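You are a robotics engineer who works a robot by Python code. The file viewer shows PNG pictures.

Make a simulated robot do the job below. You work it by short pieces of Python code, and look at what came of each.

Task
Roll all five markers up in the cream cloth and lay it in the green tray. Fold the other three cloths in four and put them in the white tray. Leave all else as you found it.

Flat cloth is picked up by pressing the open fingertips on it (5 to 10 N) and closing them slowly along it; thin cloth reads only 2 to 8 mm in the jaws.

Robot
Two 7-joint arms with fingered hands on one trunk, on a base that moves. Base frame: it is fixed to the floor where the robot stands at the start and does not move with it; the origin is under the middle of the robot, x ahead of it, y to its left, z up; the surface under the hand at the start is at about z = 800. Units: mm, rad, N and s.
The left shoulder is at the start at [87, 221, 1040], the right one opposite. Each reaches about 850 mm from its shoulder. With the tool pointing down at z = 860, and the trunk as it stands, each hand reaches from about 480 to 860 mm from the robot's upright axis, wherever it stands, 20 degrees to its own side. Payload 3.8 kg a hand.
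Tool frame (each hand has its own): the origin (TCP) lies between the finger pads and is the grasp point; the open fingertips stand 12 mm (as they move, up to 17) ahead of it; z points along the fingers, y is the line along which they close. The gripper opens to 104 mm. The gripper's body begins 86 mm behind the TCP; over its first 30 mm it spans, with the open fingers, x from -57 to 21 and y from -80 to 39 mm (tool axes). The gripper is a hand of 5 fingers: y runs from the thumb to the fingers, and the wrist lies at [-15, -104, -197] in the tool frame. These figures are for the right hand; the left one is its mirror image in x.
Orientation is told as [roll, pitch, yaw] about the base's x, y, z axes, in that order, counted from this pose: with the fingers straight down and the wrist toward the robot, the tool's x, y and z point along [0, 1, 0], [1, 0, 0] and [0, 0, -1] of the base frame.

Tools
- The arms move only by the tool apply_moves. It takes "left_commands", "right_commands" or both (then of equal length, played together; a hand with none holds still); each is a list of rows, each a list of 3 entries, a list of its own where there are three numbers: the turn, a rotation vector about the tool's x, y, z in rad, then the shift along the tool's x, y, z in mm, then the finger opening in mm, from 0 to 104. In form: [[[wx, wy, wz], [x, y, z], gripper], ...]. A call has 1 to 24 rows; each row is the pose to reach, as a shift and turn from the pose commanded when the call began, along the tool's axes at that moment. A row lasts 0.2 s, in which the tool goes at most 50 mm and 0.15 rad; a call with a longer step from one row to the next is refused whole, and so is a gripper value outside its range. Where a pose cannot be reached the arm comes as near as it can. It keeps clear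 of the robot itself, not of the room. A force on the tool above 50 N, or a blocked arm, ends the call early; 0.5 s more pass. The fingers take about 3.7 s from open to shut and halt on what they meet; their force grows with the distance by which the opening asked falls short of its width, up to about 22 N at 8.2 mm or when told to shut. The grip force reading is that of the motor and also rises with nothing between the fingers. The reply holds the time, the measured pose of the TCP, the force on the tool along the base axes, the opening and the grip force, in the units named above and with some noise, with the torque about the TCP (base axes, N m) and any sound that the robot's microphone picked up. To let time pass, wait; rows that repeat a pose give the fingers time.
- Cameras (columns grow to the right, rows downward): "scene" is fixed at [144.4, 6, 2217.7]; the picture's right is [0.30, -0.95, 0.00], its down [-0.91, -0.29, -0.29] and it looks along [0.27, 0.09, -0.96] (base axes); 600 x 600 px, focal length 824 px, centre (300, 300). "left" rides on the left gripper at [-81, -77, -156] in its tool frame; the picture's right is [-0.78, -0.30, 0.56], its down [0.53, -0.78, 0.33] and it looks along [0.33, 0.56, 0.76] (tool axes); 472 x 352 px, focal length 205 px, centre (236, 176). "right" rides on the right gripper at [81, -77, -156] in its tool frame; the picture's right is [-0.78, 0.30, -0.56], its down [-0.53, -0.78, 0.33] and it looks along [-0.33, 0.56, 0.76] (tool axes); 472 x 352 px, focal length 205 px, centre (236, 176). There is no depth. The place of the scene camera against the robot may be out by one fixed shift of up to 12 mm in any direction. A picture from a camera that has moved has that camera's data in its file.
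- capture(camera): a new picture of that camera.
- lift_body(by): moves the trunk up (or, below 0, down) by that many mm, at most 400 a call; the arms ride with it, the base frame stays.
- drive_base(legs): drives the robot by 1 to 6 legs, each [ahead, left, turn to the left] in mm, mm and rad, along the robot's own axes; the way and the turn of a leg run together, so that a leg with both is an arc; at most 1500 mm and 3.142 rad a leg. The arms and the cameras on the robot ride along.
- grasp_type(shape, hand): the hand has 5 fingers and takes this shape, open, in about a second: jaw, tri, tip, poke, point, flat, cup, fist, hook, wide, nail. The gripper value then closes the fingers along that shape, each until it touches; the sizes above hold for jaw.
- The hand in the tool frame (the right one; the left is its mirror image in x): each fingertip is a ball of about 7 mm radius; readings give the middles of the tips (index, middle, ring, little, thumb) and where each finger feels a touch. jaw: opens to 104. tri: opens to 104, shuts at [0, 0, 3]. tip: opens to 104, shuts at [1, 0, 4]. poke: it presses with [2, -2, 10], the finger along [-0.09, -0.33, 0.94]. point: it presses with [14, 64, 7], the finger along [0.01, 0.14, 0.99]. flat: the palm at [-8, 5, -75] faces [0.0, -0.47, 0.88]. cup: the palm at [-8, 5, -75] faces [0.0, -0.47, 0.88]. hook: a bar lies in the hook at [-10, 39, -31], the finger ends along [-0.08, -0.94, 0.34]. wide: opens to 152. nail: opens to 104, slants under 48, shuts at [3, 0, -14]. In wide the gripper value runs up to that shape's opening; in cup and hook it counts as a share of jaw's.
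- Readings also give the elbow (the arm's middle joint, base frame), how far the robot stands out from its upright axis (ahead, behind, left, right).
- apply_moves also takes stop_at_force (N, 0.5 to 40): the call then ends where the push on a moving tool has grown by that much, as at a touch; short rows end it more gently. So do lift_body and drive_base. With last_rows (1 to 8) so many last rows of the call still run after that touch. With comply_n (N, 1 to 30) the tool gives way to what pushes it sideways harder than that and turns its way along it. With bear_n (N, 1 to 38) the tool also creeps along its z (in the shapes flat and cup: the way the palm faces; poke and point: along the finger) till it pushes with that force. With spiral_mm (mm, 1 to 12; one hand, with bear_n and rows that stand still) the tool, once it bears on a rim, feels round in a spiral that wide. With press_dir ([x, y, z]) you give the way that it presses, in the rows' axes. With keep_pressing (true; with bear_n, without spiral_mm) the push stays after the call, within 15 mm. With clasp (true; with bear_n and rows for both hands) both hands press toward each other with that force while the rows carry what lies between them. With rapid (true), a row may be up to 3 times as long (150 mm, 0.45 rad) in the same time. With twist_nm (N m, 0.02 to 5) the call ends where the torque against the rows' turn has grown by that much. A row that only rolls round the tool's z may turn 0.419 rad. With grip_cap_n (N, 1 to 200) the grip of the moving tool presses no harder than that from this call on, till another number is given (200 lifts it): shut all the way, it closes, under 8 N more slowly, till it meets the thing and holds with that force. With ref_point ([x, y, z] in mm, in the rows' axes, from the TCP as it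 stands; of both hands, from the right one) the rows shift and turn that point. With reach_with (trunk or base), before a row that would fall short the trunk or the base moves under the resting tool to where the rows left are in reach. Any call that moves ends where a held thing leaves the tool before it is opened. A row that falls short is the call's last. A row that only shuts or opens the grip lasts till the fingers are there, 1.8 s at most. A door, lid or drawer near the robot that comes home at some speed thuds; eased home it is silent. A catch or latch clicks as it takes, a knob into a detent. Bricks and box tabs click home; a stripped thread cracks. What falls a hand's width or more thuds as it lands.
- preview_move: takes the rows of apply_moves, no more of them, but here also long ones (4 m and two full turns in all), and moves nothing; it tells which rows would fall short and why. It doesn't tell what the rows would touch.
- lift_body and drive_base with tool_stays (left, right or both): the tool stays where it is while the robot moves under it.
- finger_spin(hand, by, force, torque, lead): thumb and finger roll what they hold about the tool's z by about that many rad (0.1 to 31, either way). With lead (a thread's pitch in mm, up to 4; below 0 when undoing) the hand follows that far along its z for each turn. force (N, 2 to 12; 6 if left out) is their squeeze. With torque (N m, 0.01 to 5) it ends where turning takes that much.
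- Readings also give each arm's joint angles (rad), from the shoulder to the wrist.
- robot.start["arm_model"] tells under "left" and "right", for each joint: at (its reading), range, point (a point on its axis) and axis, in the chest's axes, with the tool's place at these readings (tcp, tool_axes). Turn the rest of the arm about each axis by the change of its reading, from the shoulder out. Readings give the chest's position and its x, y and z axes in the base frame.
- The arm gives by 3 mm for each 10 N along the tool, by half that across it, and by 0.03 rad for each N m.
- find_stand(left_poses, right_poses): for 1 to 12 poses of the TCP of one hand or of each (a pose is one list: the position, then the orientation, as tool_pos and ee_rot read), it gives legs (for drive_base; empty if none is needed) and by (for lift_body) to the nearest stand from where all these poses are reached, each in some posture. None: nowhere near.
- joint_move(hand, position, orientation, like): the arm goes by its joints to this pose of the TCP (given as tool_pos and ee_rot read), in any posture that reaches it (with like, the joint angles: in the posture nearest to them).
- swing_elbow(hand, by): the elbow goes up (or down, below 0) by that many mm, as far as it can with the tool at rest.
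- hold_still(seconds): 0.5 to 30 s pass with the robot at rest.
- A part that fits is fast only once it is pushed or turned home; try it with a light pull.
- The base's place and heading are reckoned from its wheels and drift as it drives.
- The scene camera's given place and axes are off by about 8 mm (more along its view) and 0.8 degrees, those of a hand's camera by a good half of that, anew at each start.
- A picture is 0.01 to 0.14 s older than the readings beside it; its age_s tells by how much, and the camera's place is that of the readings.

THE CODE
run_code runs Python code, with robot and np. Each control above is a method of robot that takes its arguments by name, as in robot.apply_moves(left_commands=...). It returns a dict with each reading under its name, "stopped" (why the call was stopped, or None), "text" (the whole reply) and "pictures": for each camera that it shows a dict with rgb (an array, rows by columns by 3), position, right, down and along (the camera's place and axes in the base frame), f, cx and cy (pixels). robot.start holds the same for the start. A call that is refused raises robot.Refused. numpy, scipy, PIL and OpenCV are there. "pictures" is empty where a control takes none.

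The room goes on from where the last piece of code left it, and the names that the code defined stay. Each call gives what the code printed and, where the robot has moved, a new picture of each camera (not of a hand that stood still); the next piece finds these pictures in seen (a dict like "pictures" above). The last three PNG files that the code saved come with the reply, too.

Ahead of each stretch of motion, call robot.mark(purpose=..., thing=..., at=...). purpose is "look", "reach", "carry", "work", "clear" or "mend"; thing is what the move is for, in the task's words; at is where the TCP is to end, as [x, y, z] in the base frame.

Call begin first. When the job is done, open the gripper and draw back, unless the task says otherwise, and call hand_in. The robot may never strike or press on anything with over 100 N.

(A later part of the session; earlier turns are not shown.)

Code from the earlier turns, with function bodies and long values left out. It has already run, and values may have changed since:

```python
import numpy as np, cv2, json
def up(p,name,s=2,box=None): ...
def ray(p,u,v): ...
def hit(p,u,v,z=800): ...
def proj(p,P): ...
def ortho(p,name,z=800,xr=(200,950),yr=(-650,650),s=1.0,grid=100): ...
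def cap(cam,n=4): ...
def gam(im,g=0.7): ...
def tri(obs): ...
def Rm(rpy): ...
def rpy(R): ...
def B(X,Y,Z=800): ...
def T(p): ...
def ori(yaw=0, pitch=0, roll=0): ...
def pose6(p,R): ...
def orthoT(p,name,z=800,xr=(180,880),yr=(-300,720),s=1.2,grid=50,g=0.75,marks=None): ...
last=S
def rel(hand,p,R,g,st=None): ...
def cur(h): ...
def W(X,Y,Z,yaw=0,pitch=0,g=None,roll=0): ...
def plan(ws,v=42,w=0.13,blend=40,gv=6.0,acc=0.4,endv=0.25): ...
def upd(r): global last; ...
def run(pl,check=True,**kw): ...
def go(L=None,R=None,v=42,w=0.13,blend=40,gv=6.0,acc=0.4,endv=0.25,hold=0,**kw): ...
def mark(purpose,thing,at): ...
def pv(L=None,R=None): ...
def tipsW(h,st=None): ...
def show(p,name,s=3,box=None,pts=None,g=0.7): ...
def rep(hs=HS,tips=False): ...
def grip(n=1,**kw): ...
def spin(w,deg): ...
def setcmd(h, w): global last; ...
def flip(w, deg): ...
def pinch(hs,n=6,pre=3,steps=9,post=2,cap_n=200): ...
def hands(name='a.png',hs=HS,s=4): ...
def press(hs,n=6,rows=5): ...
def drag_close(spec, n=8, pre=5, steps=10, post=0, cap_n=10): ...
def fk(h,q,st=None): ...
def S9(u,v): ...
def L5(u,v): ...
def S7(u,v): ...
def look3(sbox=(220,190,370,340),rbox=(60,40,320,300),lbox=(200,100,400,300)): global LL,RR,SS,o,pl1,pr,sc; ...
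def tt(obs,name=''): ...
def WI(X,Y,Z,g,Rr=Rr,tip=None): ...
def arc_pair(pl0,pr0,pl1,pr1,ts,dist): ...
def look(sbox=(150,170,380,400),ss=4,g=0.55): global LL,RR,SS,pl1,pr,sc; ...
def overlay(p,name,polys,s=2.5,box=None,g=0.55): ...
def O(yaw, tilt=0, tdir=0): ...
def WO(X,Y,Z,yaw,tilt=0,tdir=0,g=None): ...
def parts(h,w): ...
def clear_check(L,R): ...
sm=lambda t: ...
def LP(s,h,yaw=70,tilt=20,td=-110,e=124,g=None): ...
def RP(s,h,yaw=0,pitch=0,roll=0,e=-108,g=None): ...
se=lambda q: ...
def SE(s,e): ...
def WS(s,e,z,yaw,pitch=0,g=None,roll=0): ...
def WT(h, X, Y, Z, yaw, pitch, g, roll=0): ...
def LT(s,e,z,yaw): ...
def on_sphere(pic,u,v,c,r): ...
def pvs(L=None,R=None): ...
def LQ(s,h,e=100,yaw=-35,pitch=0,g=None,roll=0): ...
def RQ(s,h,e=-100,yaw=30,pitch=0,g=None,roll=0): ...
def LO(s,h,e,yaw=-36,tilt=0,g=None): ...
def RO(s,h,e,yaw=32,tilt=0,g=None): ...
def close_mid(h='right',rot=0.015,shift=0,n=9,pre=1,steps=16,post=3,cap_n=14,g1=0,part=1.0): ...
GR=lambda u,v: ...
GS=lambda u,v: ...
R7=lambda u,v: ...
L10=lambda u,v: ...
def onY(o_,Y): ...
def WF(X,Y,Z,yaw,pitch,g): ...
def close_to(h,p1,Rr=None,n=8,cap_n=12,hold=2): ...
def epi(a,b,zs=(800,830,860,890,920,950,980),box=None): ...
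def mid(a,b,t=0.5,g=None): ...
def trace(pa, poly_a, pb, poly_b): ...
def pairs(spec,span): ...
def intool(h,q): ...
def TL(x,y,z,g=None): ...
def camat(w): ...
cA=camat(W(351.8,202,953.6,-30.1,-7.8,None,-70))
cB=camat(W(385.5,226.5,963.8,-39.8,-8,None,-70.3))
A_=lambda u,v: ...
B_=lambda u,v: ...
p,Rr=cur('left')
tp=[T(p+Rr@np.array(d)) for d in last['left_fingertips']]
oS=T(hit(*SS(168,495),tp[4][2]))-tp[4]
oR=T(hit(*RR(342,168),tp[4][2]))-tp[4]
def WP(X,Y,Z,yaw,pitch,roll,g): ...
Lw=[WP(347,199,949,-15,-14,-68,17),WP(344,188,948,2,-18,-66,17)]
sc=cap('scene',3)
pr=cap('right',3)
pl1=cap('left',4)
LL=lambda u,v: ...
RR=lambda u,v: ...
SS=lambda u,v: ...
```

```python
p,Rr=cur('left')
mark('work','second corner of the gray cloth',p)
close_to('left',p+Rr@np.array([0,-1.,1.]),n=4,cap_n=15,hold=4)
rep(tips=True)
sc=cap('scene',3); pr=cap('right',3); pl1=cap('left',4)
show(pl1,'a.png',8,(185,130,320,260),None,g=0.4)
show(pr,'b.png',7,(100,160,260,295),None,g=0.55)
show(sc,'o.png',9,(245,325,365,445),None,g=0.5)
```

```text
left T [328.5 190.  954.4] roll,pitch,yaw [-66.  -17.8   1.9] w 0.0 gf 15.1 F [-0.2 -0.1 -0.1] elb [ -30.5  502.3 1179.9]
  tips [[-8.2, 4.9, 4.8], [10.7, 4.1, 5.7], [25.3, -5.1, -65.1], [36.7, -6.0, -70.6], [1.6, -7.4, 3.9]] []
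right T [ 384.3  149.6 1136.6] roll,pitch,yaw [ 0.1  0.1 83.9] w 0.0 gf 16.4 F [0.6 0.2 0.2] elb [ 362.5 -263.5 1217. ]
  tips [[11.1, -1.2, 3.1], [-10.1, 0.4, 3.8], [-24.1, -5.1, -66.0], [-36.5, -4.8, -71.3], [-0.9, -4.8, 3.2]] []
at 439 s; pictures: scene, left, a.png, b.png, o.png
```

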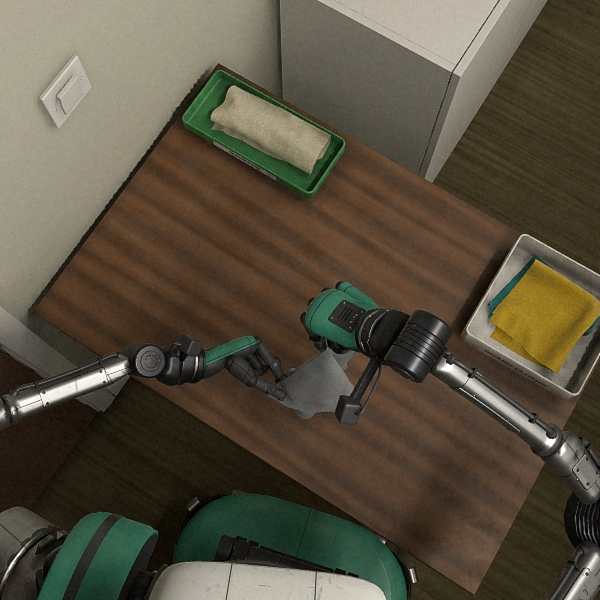

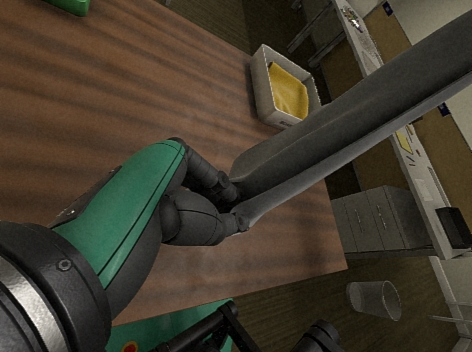

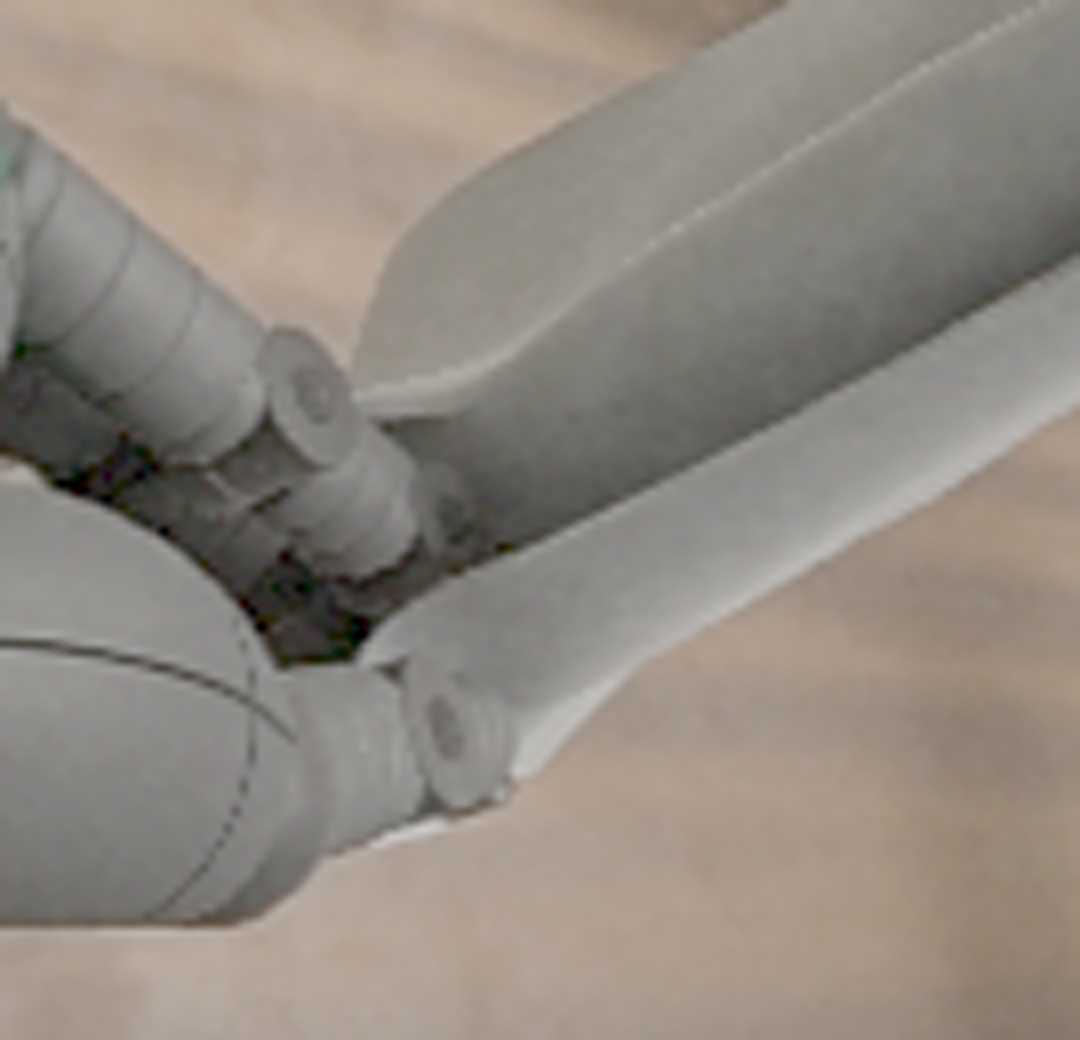

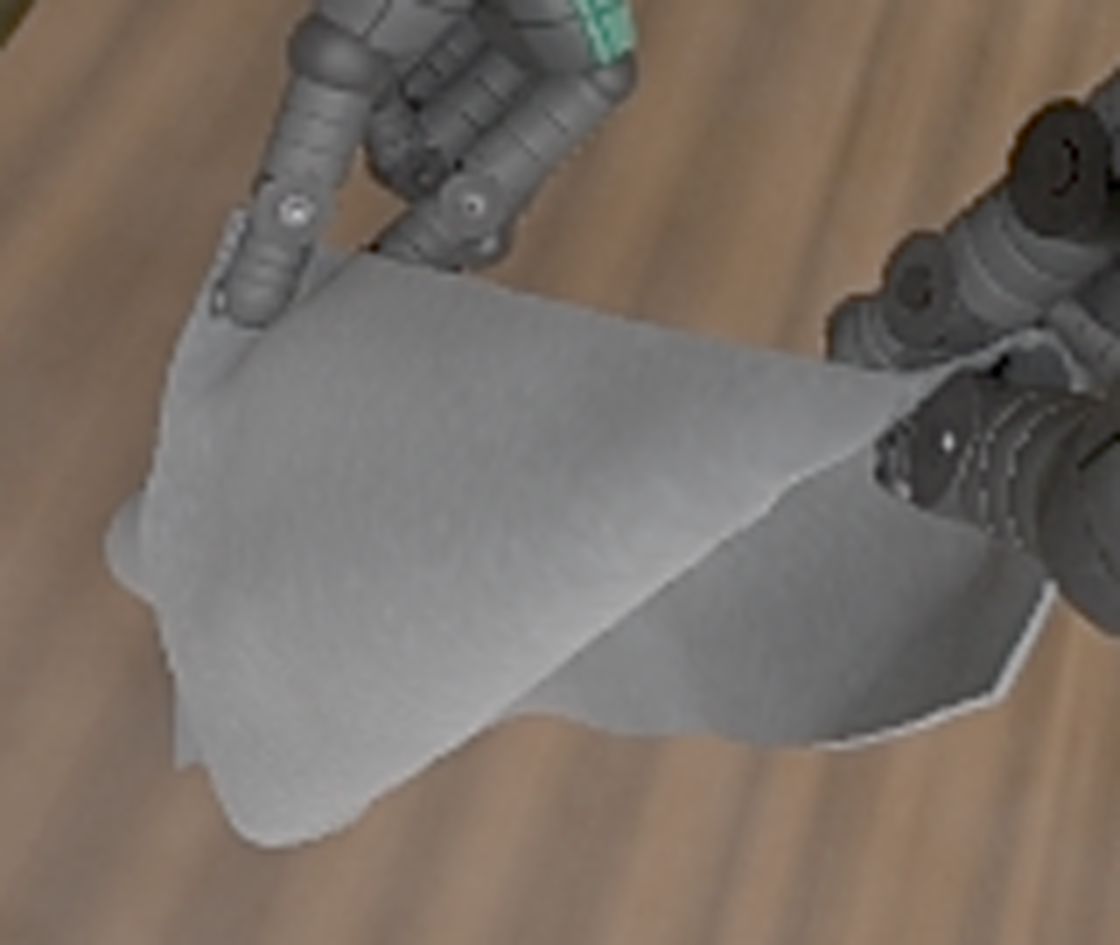

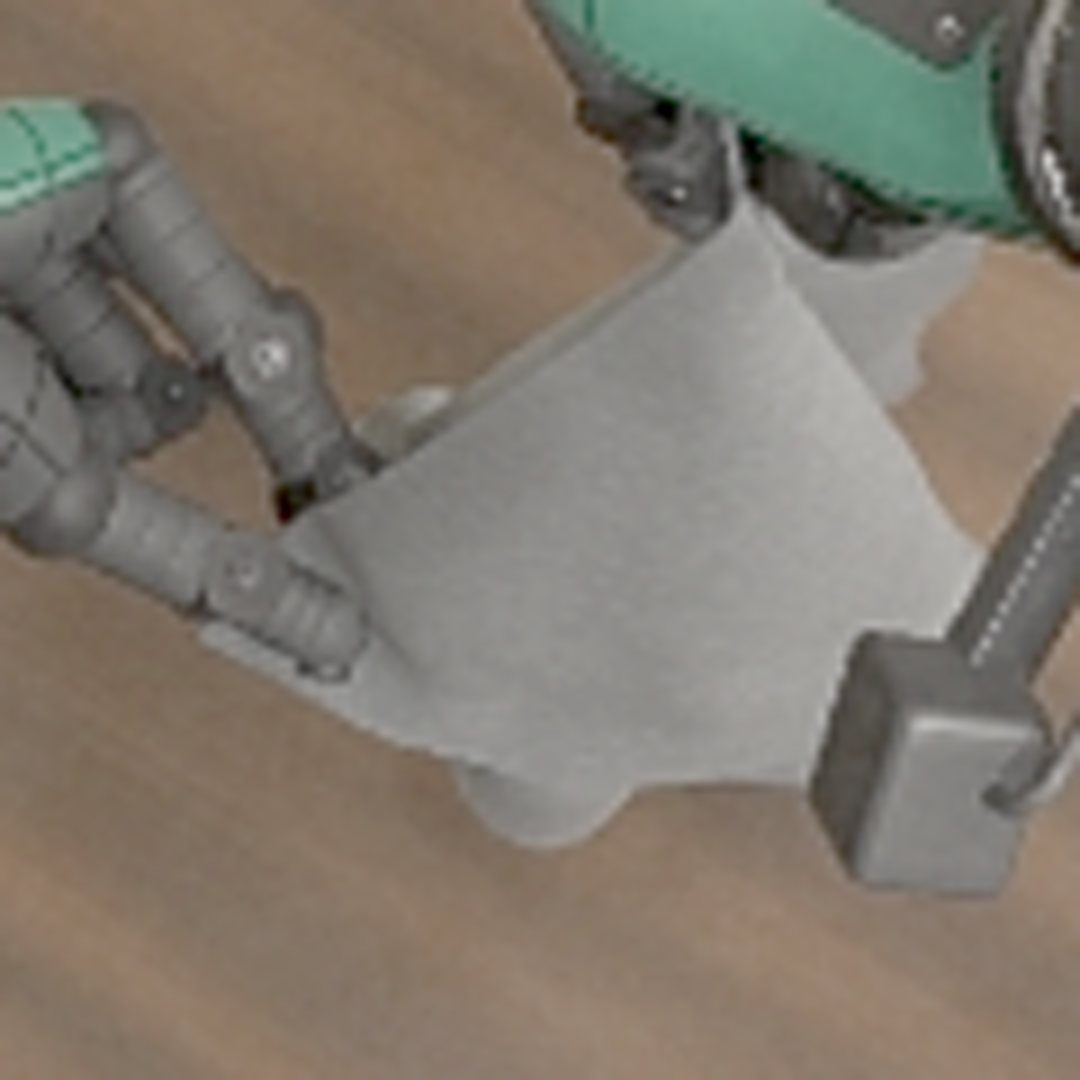

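```python
Lw,Rw=pairs([(365,145,1140,48,112,-4,-11,-48,62,194),(338,138,1128,23,99,-10,-4,-28,38,195)],0)
Rw[0]=W(365,145,1140,62,0,None,4); Rw[1]=W(338,138,1128,38,0,None,8)
Lw.append(W(310,330,1108,-14,0,None,-10)); Rw.append(W(310,133,1103,16,0,None,12))
print(pvs(L=Lw,R=Rw)); clear_check(Lw,Rw)
mark('work','gray cloth',Rw[-1])
go(L=Lw,R=Rw,v=22,w=0.11,blend=50,acc=0.25,endv=0.12)
rep(tips=True)
look(sbox=(160,290,360,470),ss=5,g=0.45)
```

```text
every row is in reach
span 194 cam-cam 255 Lcam-Rhand 208 Rcam-Lhand 334 wrists 446
span 195 cam-cam 201 Lcam-Rhand 234 Rcam-Lhand 286 wrists 409
span 197 cam-cam 141 Lcam-Rhand 224 Rcam-Lhand 224 wrists 352
left T [ 311.2  329.2 1108.6] roll,pitch,yaw [-10.1  -0.3 -14.2] w 0.0 gf 14.7 F [ 0.  -0.1 -0.3] elb [ -87.1  508.2 1268.9]
  tips [[-7.9, 4.0, 5.2], [10.7, 4.1, 5.7], [25.3, -5.1, -65.1], [37.4, -4.5, -71.2], [2.9, -8.0, 4.2]] []
right T [ 310.1  132.5 1103.5] roll,pitch,yaw [11.9 -0.  16.2] w 0.0 gf 15.6 F [0.  0.3 0.3] elb [ 364.7 -236.3 1210.1]
  tips [[11.3, 0.4, 3.3], [-10.8, -1.2, 4.0], [-24.1, -5.1, -66.0], [-36.5, -4.8, -71.3], [0.2, -6.8, 3.7]] []
at 443 s; pictures: scene, right, left, a.png, b.png, o.png
```

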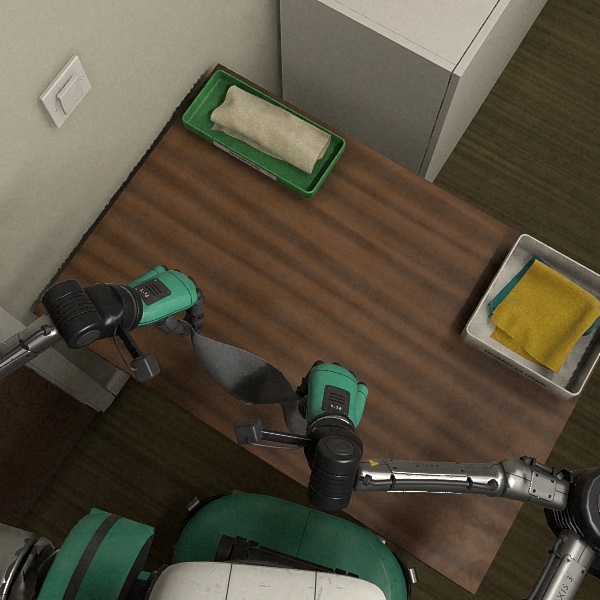

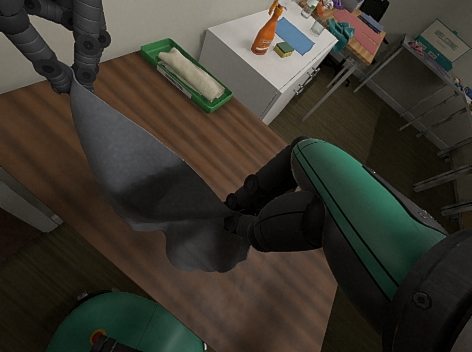

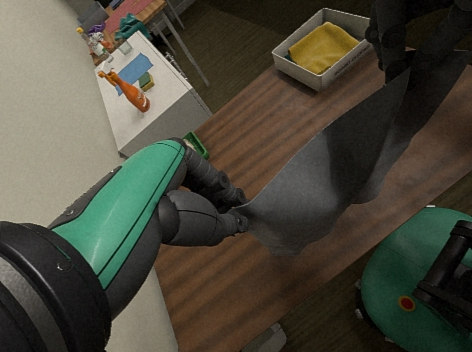

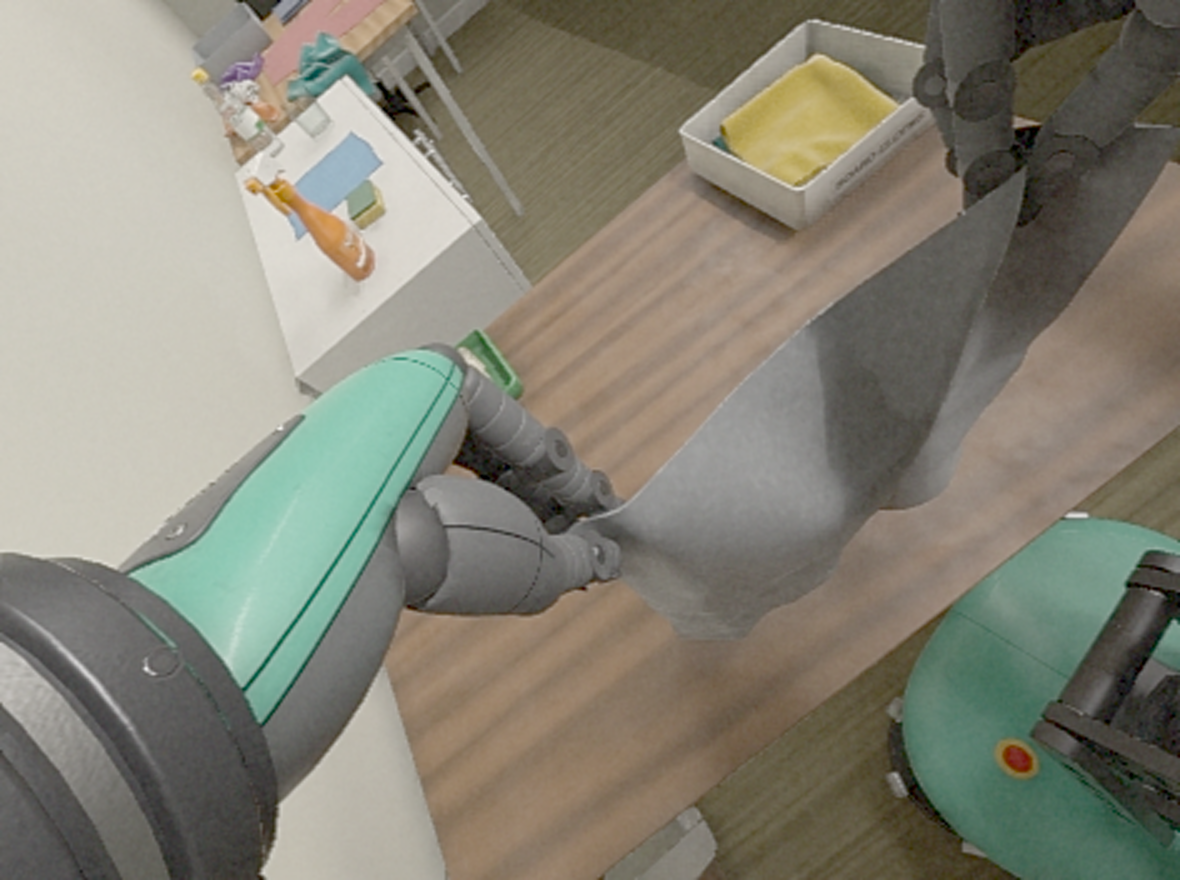

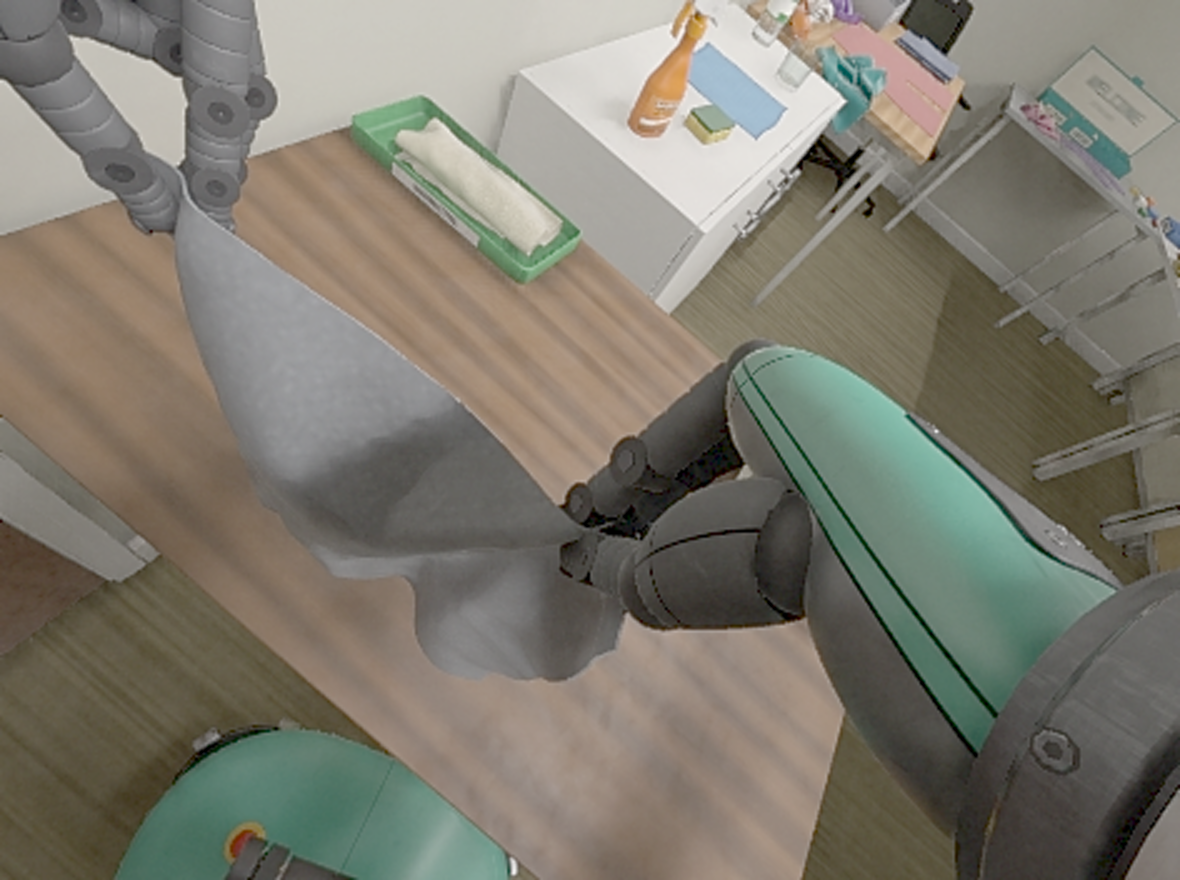

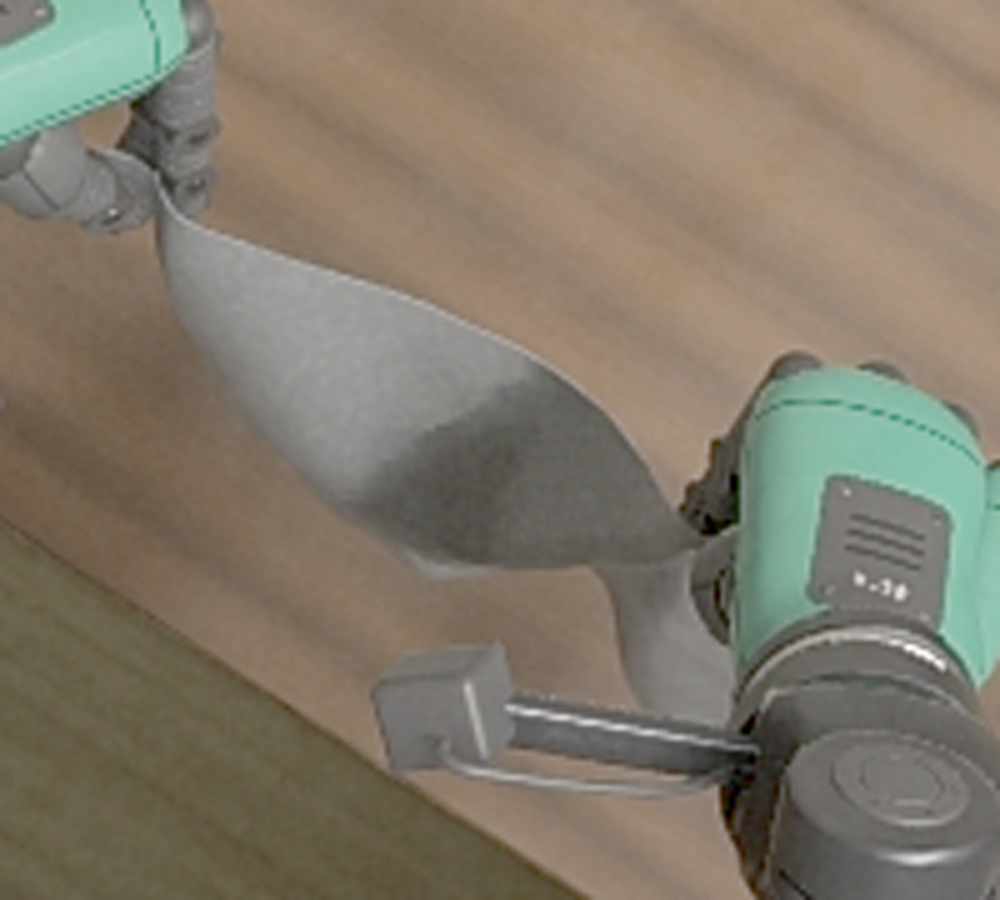

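```python
sc=cap('scene',3); pr=cap('right',4); pl1=cap('left',4)
show(pl1,'a.png',4.5,(220,30,472,275),None,g=0.45)
show(pr,'b.png',5,(55,60,275,285),None,g=0.45)
show(sc,'o.png',8,(180,315,325,445),None,g=0.45)
LL=lambda u,v:(pl1,220+u/4.5,30+v/4.5); RR=lambda u,v:(pr,55+u/5,60+v/5); SS=lambda u,v:(sc,180+u/8,315+v/8)
```

```text
at 443 s; pictures: a.png, b.png, o.png
```

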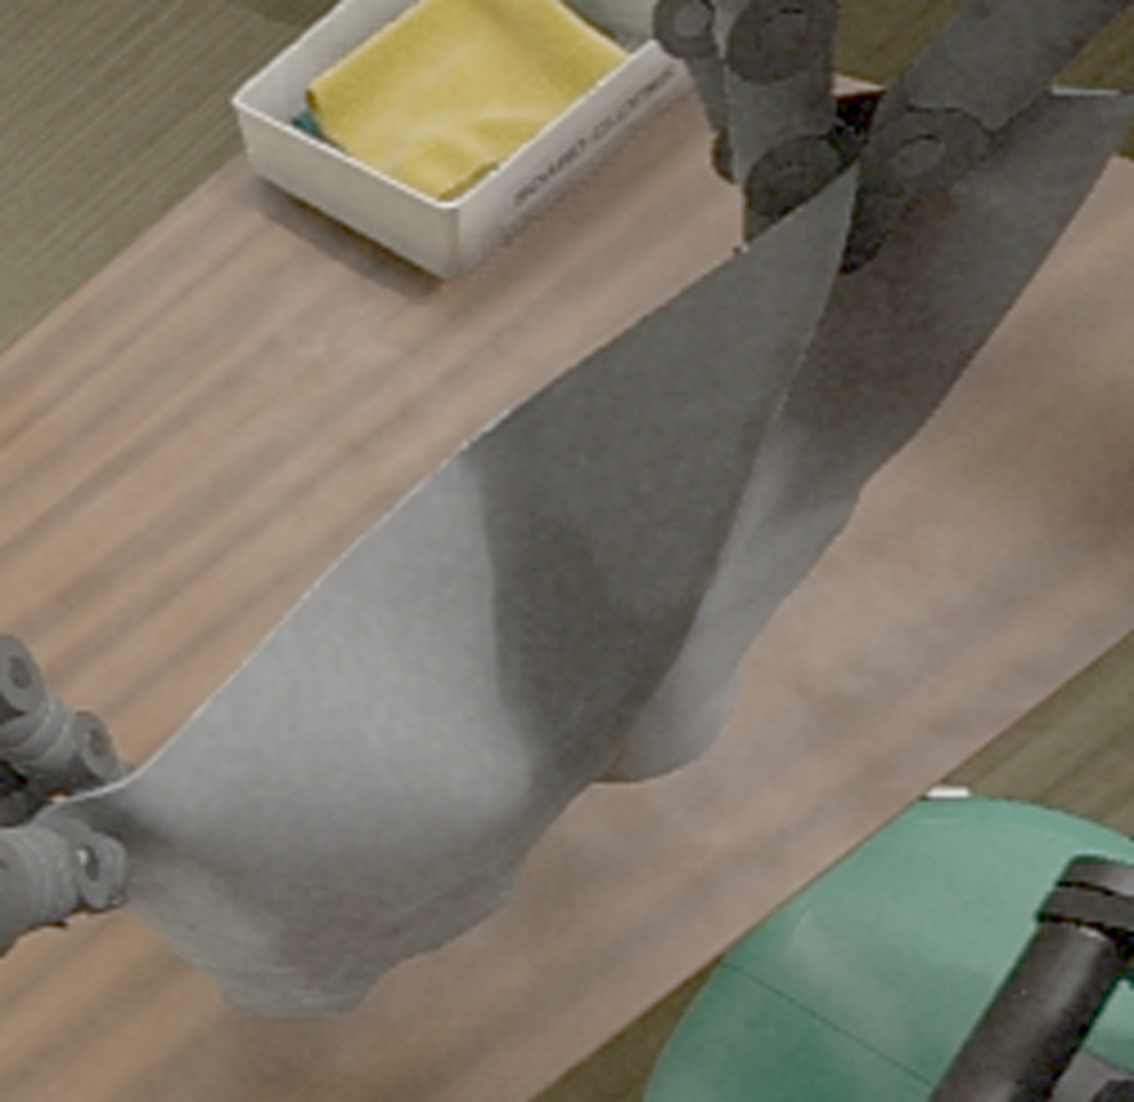

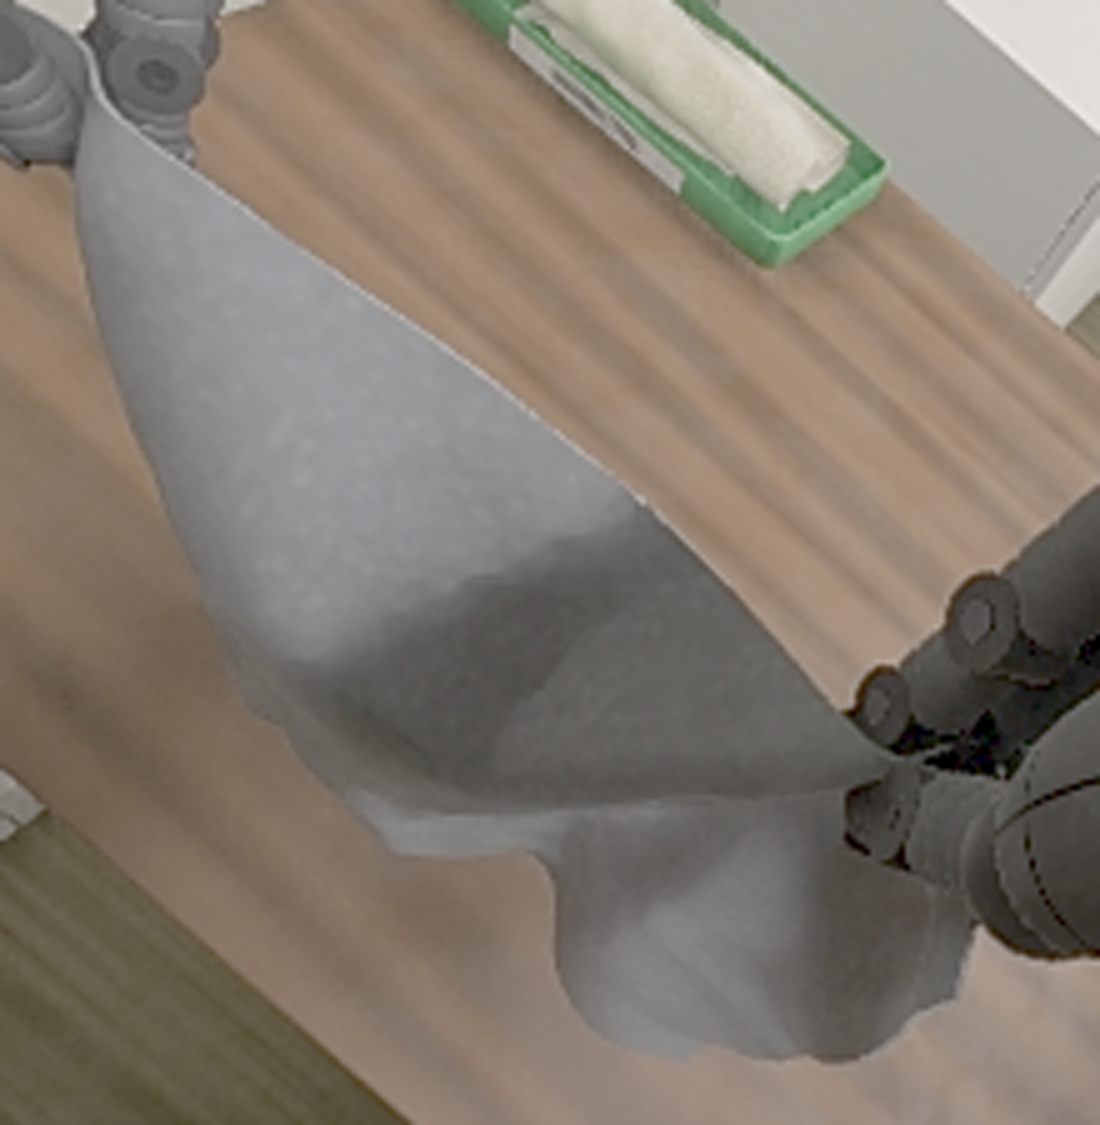

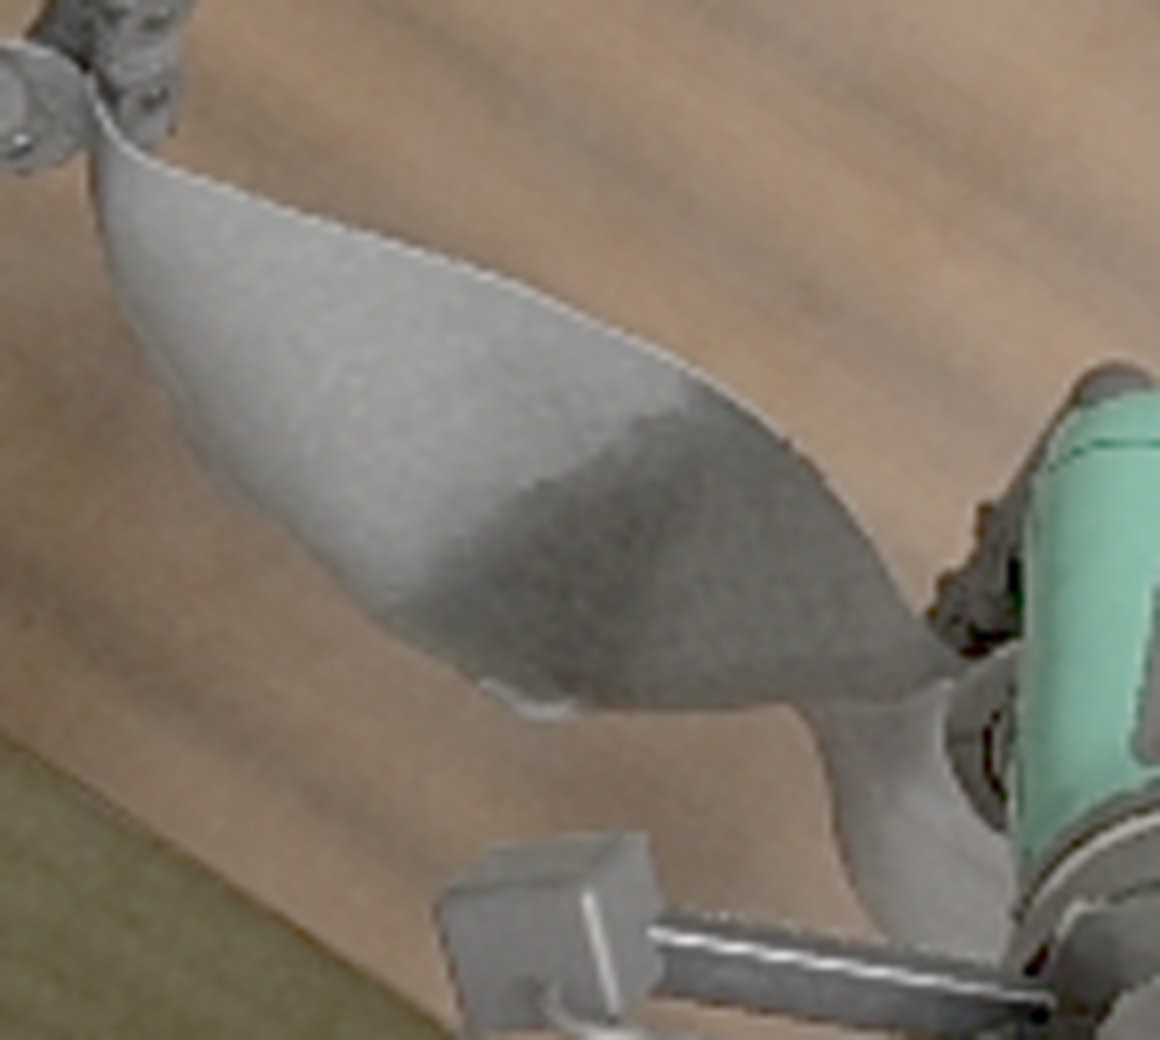

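```python
tt([LL(465,450),RR(640,500),SS(685,372)],'top shadow')
tt([LL(510,890),RR(400,852),SS(545,715)],'bottom bulge')
tt([LL(670,775),RR(590,1020)],'right lobe')
tt([LL(1135,95),RR(955,995)],'G2')
print('top edge'); trace(RR,[(110,110),(190,165),(320,265),(480,375),(640,500),(750,615),(840,710),(900,760)],SS,[(95,90),(130,145),(200,180),(330,225),(500,280),(685,372),(800,455),(880,560),(950,670)])
for uv in [(225,1005),(355,1010)]:
    for z in (830,850,870): P=hit(*LL(*uv),z); print(uv,T(P),np.linalg.norm(P-cur('left')[0]).round(),((proj(pr,P)-[55,60])*5).round())
print('right edge'); trace(LL,[(1100,165),(1020,290),(940,400),(865,485),(845,530),(750,645)],RR,[(955,995),(915,1020),(880,1050),(830,1062),(770,1058),(700,1055),(650,1055),(590,1020)])
```

```text
top shadow [ 325.6  210.7 1092.1] [array([4.1, 2.5]), array([-1.9, -4.4]), array([ 2.9, -0.5])]
bottom bulge [290.6 237.4 823.3] [array([3.5, 3.1]), array([ 1.2, -3.4]), array([ 1.9, -0.3])]
right lobe [298.9 131.6 754.7] [array([2.6, 2. ]), array([ 1.8, -2.5])]
G2 [ 283.6  106.3 1114.5] [array([4. , 2.4]), array([ 2.4, -3.4])]
top edge
(110, 110) [136. 148.] [ 303.  313. 1111.] 0.0
(190, 165) [217. 186.] [ 305.  297. 1111.] 0.2
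(320, 265) [346. 230.] [ 311.  276. 1102.] 0.1
(480, 375) [526. 293.] [ 319.  245. 1095.] 0.1
(640, 500) [720. 397.] [ 322.  206. 1094.] 0.4
(750, 615) [854. 526.] [ 314.  173. 1103.] 0.1
(840, 710) [930. 639.] [ 301.  150. 1122.] 0.1
(900, 760) [950. 670.] [ 295.  141. 1136.] 4.7
(225, 1005) [335.4 370.9 830. ] 283.0 [249. 539.]
(225, 1005) [330.5 367.6 850. ] 262.0 [237. 528.]
(225, 1005) [325.5 364.3 870. ] 242.0 [224. 516.]
(355, 1010) [299.1 324.5 830. ] 279.0 [255. 670.]
(355, 1010) [295.8 323.2 850. ] 259.0 [243. 659.]
(355, 1010) [292.5 322.  870. ] 239.0 [229. 647.]
right edge
(1100, 165) [955. 995.] [ 287.  101. 1097.] 1.0
(1020, 290) [ 913. 1022.] [ 291.   93. 1056.] 0.2
(940, 400) [ 882. 1048.] [299.  79. 997.] 0.0
(865, 485) [ 857. 1056.] [312.  65. 928.] 0.2
(845, 530) [ 824. 1062.] [310.  67. 902.] 0.2
(750, 645) [ 767. 1058.] [328.  56. 758.] 0.1
at 443 s; pictures: none, as the robot has not moved
```

```python
spec=[(-18,274,0),(28,254,-2),(88,205,-5),(148,154,-8),(172,138,-8)]
Lw=[LQ(s,h+2,104,-15,pt,None,-9) for s,h,pt in spec]; Rw=[RQ(s,h+2,-102,22,pt,None,11) for s,h,pt in spec]
print(pvs(L=Lw,R=Rw)); clear_check(Lw,Rw)
mark('work','gray cloth',Rw[-1])
go(L=Lw,R=Rw,v=17,blend=30,acc=0.25,endv=0.2)
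rep(tips=True)
look(sbox=(170,210,410,450),ss=4,g=0.5)
orthoT(sc,'o.png',z=803,xr=(240,640),yr=(20,460),s=2.4,g=0.55)
```

```text
every row is in reach
span 206 cam-cam 155 Lcam-Rhand 235 Rcam-Lhand 239 wrists 365
span 206 cam-cam 151 Lcam-Rhand 232 Rcam-Lhand 235 wrists 360
span 206 cam-cam 146 Lcam-Rhand 227 Rcam-Lhand 230 wrists 354
span 206 cam-cam 140 Lcam-Rhand 223 Rcam-Lhand 225 wrists 347
span 206 cam-cam 140 Lcam-Rhand 223 Rcam-Lhand 225 wrists 347
left T [536.1 334.8 941.8] roll,pitch,yaw [ -8.9  -7.9 -14.9] w 0.0 gf 14.7 F [-0.2 -0.1  0. ] elb [ 145.8  430.4 1164. ]
  tips [[-7.9, 4.0, 5.2], [10.7, 4.1, 5.7], [25.3, -5.1, -65.1], [37.4, -4.5, -71.2], [2.9, -8.0, 4.2]] []
right T [536.8 128.3 936.6] roll,pitch,yaw [11.1 -7.9 21.7] w 0.0 gf 15.7 F [0.3 0.1 0.4] elb [ 350.4 -249.1 1162.9]
  tips [[11.3, 0.4, 3.3], [-10.8, -1.2, 4.0], [-24.1, -5.1, -66.0], [-36.5, -4.8, -71.3], [0.2, -6.8, 3.7]] []
at 448 s; pictures: scene, right, left, a.png, b.png, o.png
```

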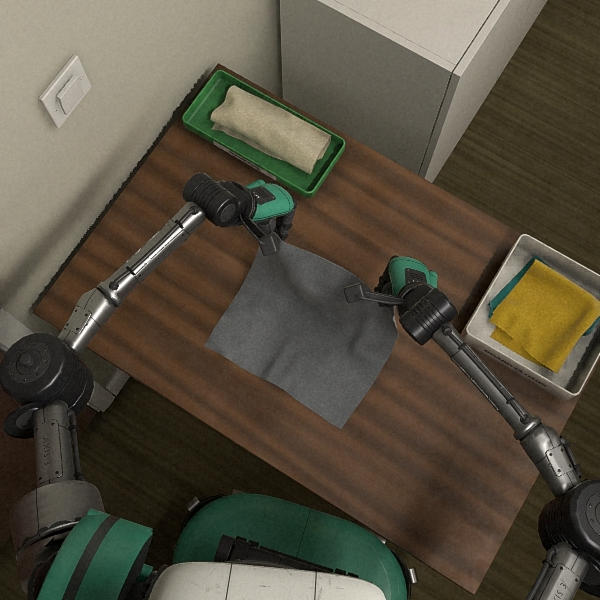

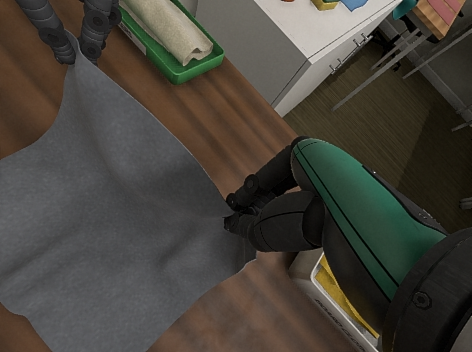

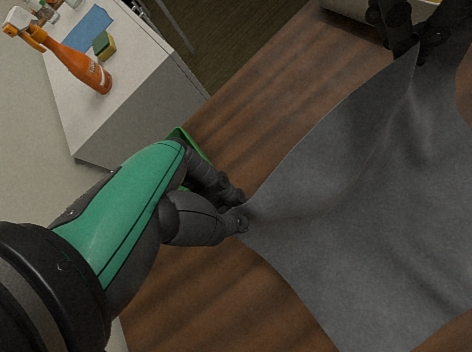

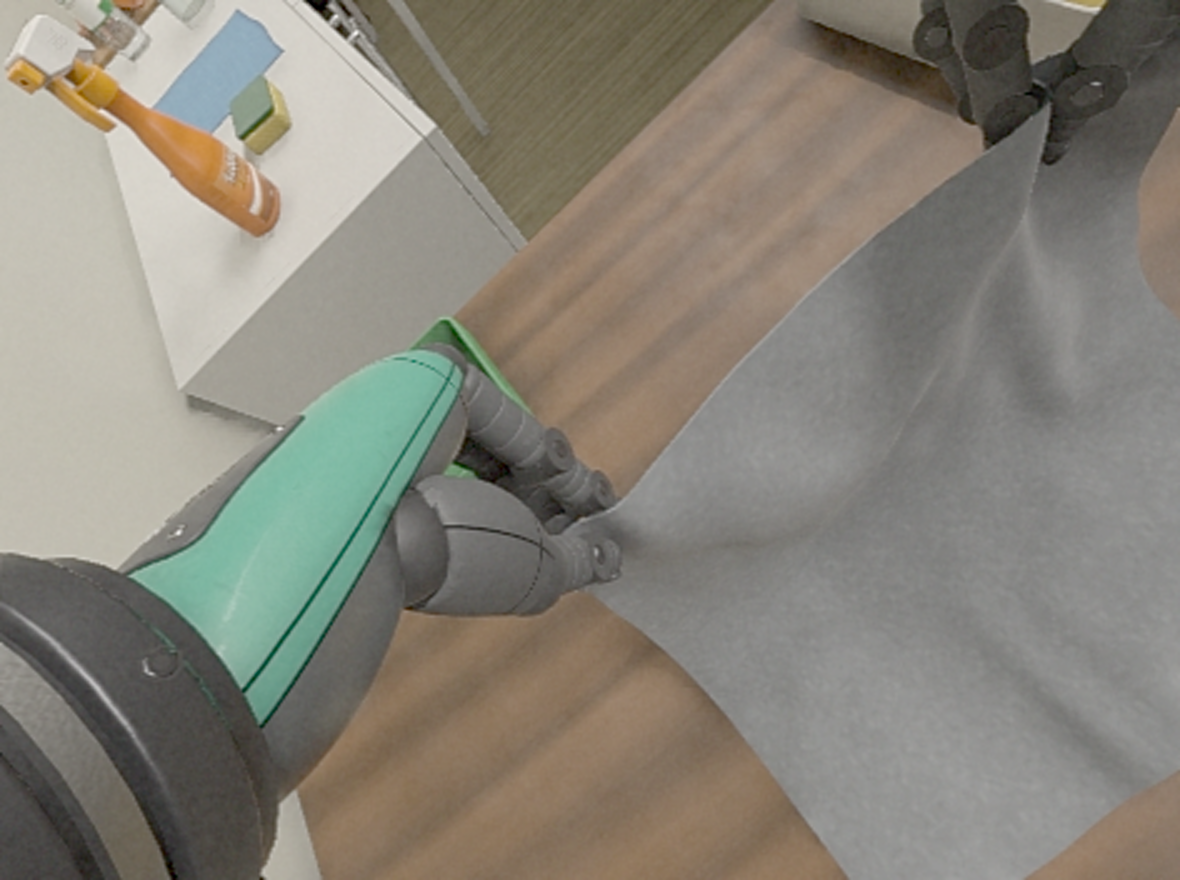

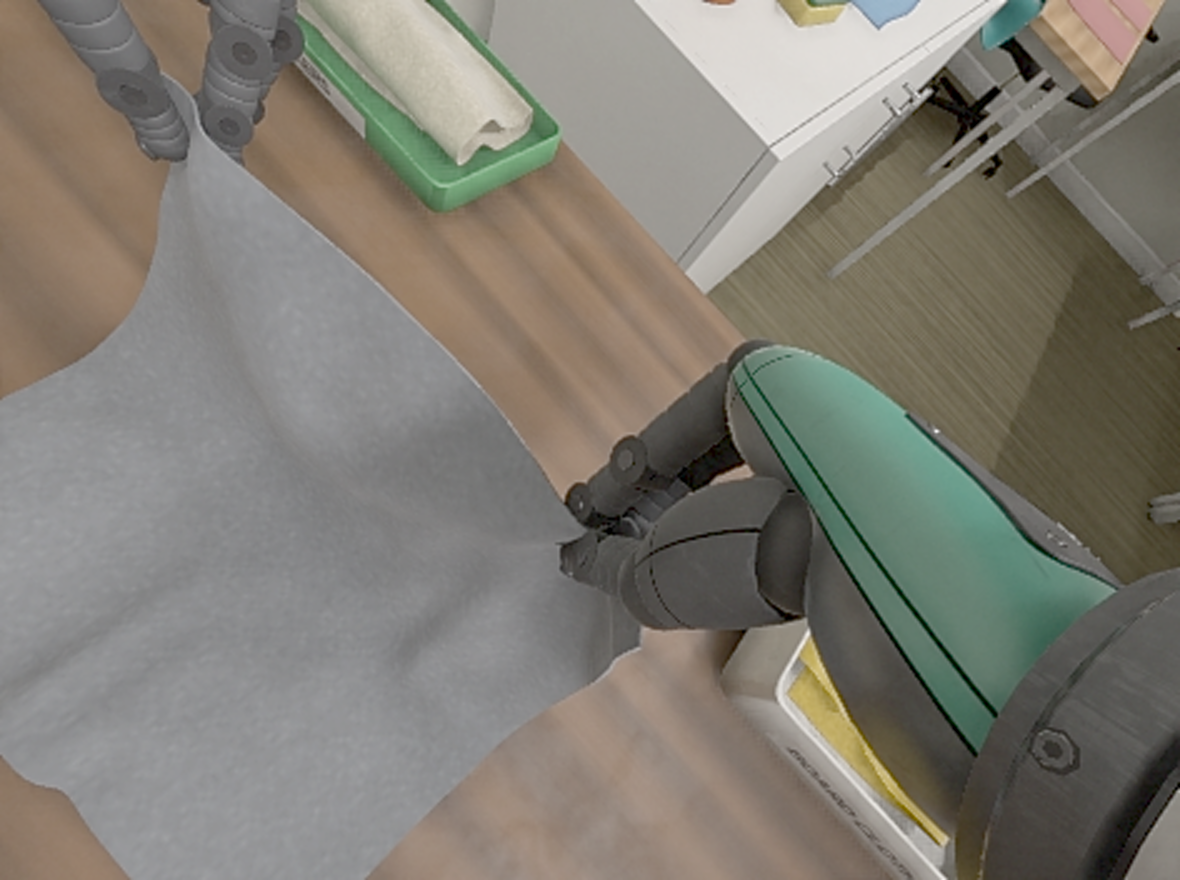

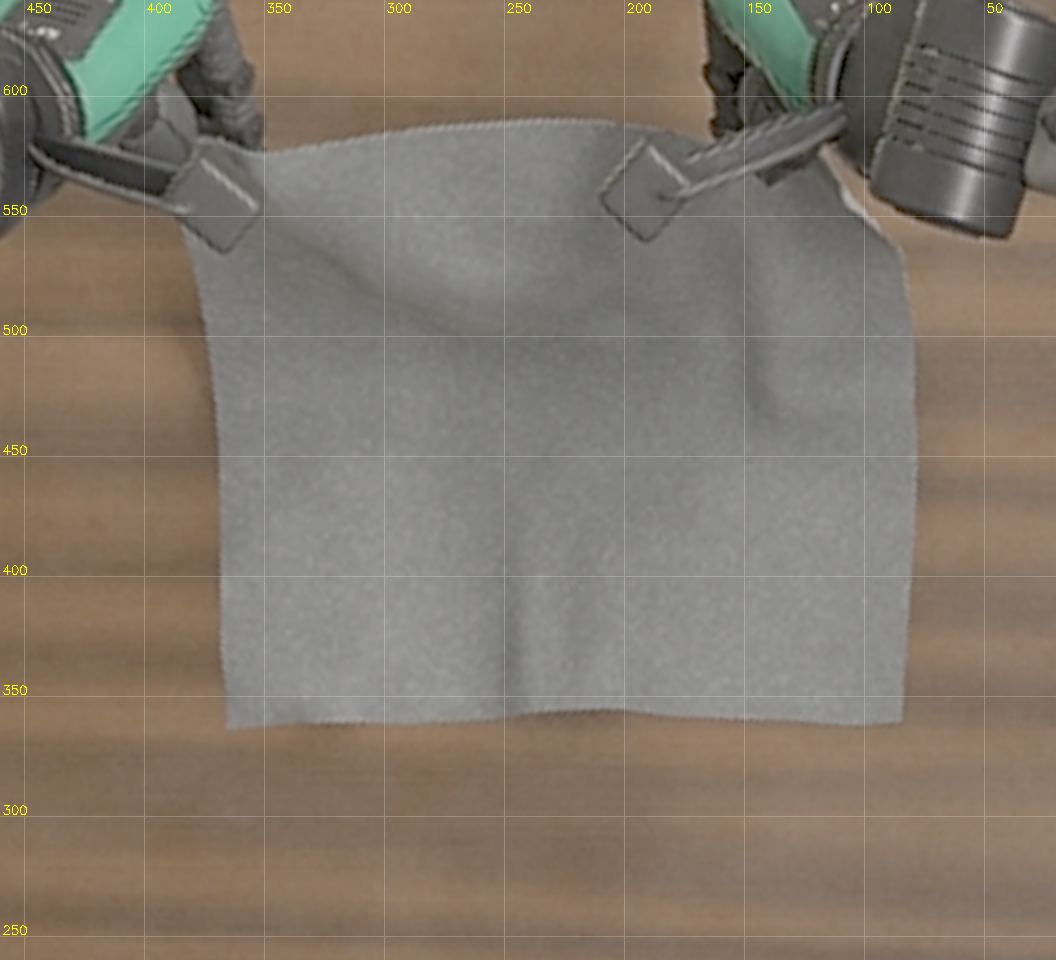

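```python
spec=[(500,126,0),(455,94,10),(415,58,19),(392,42,23)]
Lw=[W(X+2,339,802+h,-16,pt,None,-9) for X,h,pt in spec]; Rw=[W(X-1,131,797+h,26,pt,None,11) for X,h,pt in spec]
Lf=W(366,339,802+26,-16,26,None,-9); Rf=W(363,131,797+26,26,26,None,11)
print(pvs(L=Lw+[Lf],R=Rw+[Rf])); clear_check(Lw+[Lf],Rw+[Rf]); print(parts('left',Lf),parts('right',Rf))
mark('work','gray cloth',Rf)
go(L=Lw,R=Rw,v=17,blend=30,acc=0.25,endv=0.25)
rep(tips=False)
look(sbox=(170,210,410,450),ss=4,g=0.5)
orthoT(sc,'o.png',z=803,xr=(240,600),yr=(20,460),s=2.4,g=0.55)
```

```text
every row is in reach
span 208 cam-cam 165 Lcam-Rhand 240 Rcam-Lhand 248 wrists 373
span 208 cam-cam 185 Lcam-Rhand 253 Rcam-Lhand 264 wrists 396
span 208 cam-cam 201 Lcam-Rhand 263 Rcam-Lhand 277 wrists 414
span 208 cam-cam 207 Lcam-Rhand 266 Rcam-Lhand 281 wrists 421
span 208 cam-cam 212 Lcam-Rhand 268 Rcam-Lhand 285 wrists 426
{'wrist': array([207.7, 431.9, 955.2]), 'cam': array([213.9, 324.8, 944.1])} {'wrist': array([226.9,   6.4, 948.6]), 'cam': array([212.6, 113. , 940.8])}
left T [394.2 338.7 844.8] roll,pitch,yaw [ -9.   22.7 -15.9] w 0.0 gf 14.5 F [ 0.2  0.1 -0.2] elb [ -45.5  484.  1133.2]
right T [390.9 130.4 839.7] roll,pitch,yaw [11.3 23.  26.2] w 0.0 gf 15.6 F [ 0.3 -0.2  1.6] elb [ 270.4 -310.1 1063.1]
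at 451 s; pictures: scene, right, left, a.png, b.png, o.png
```

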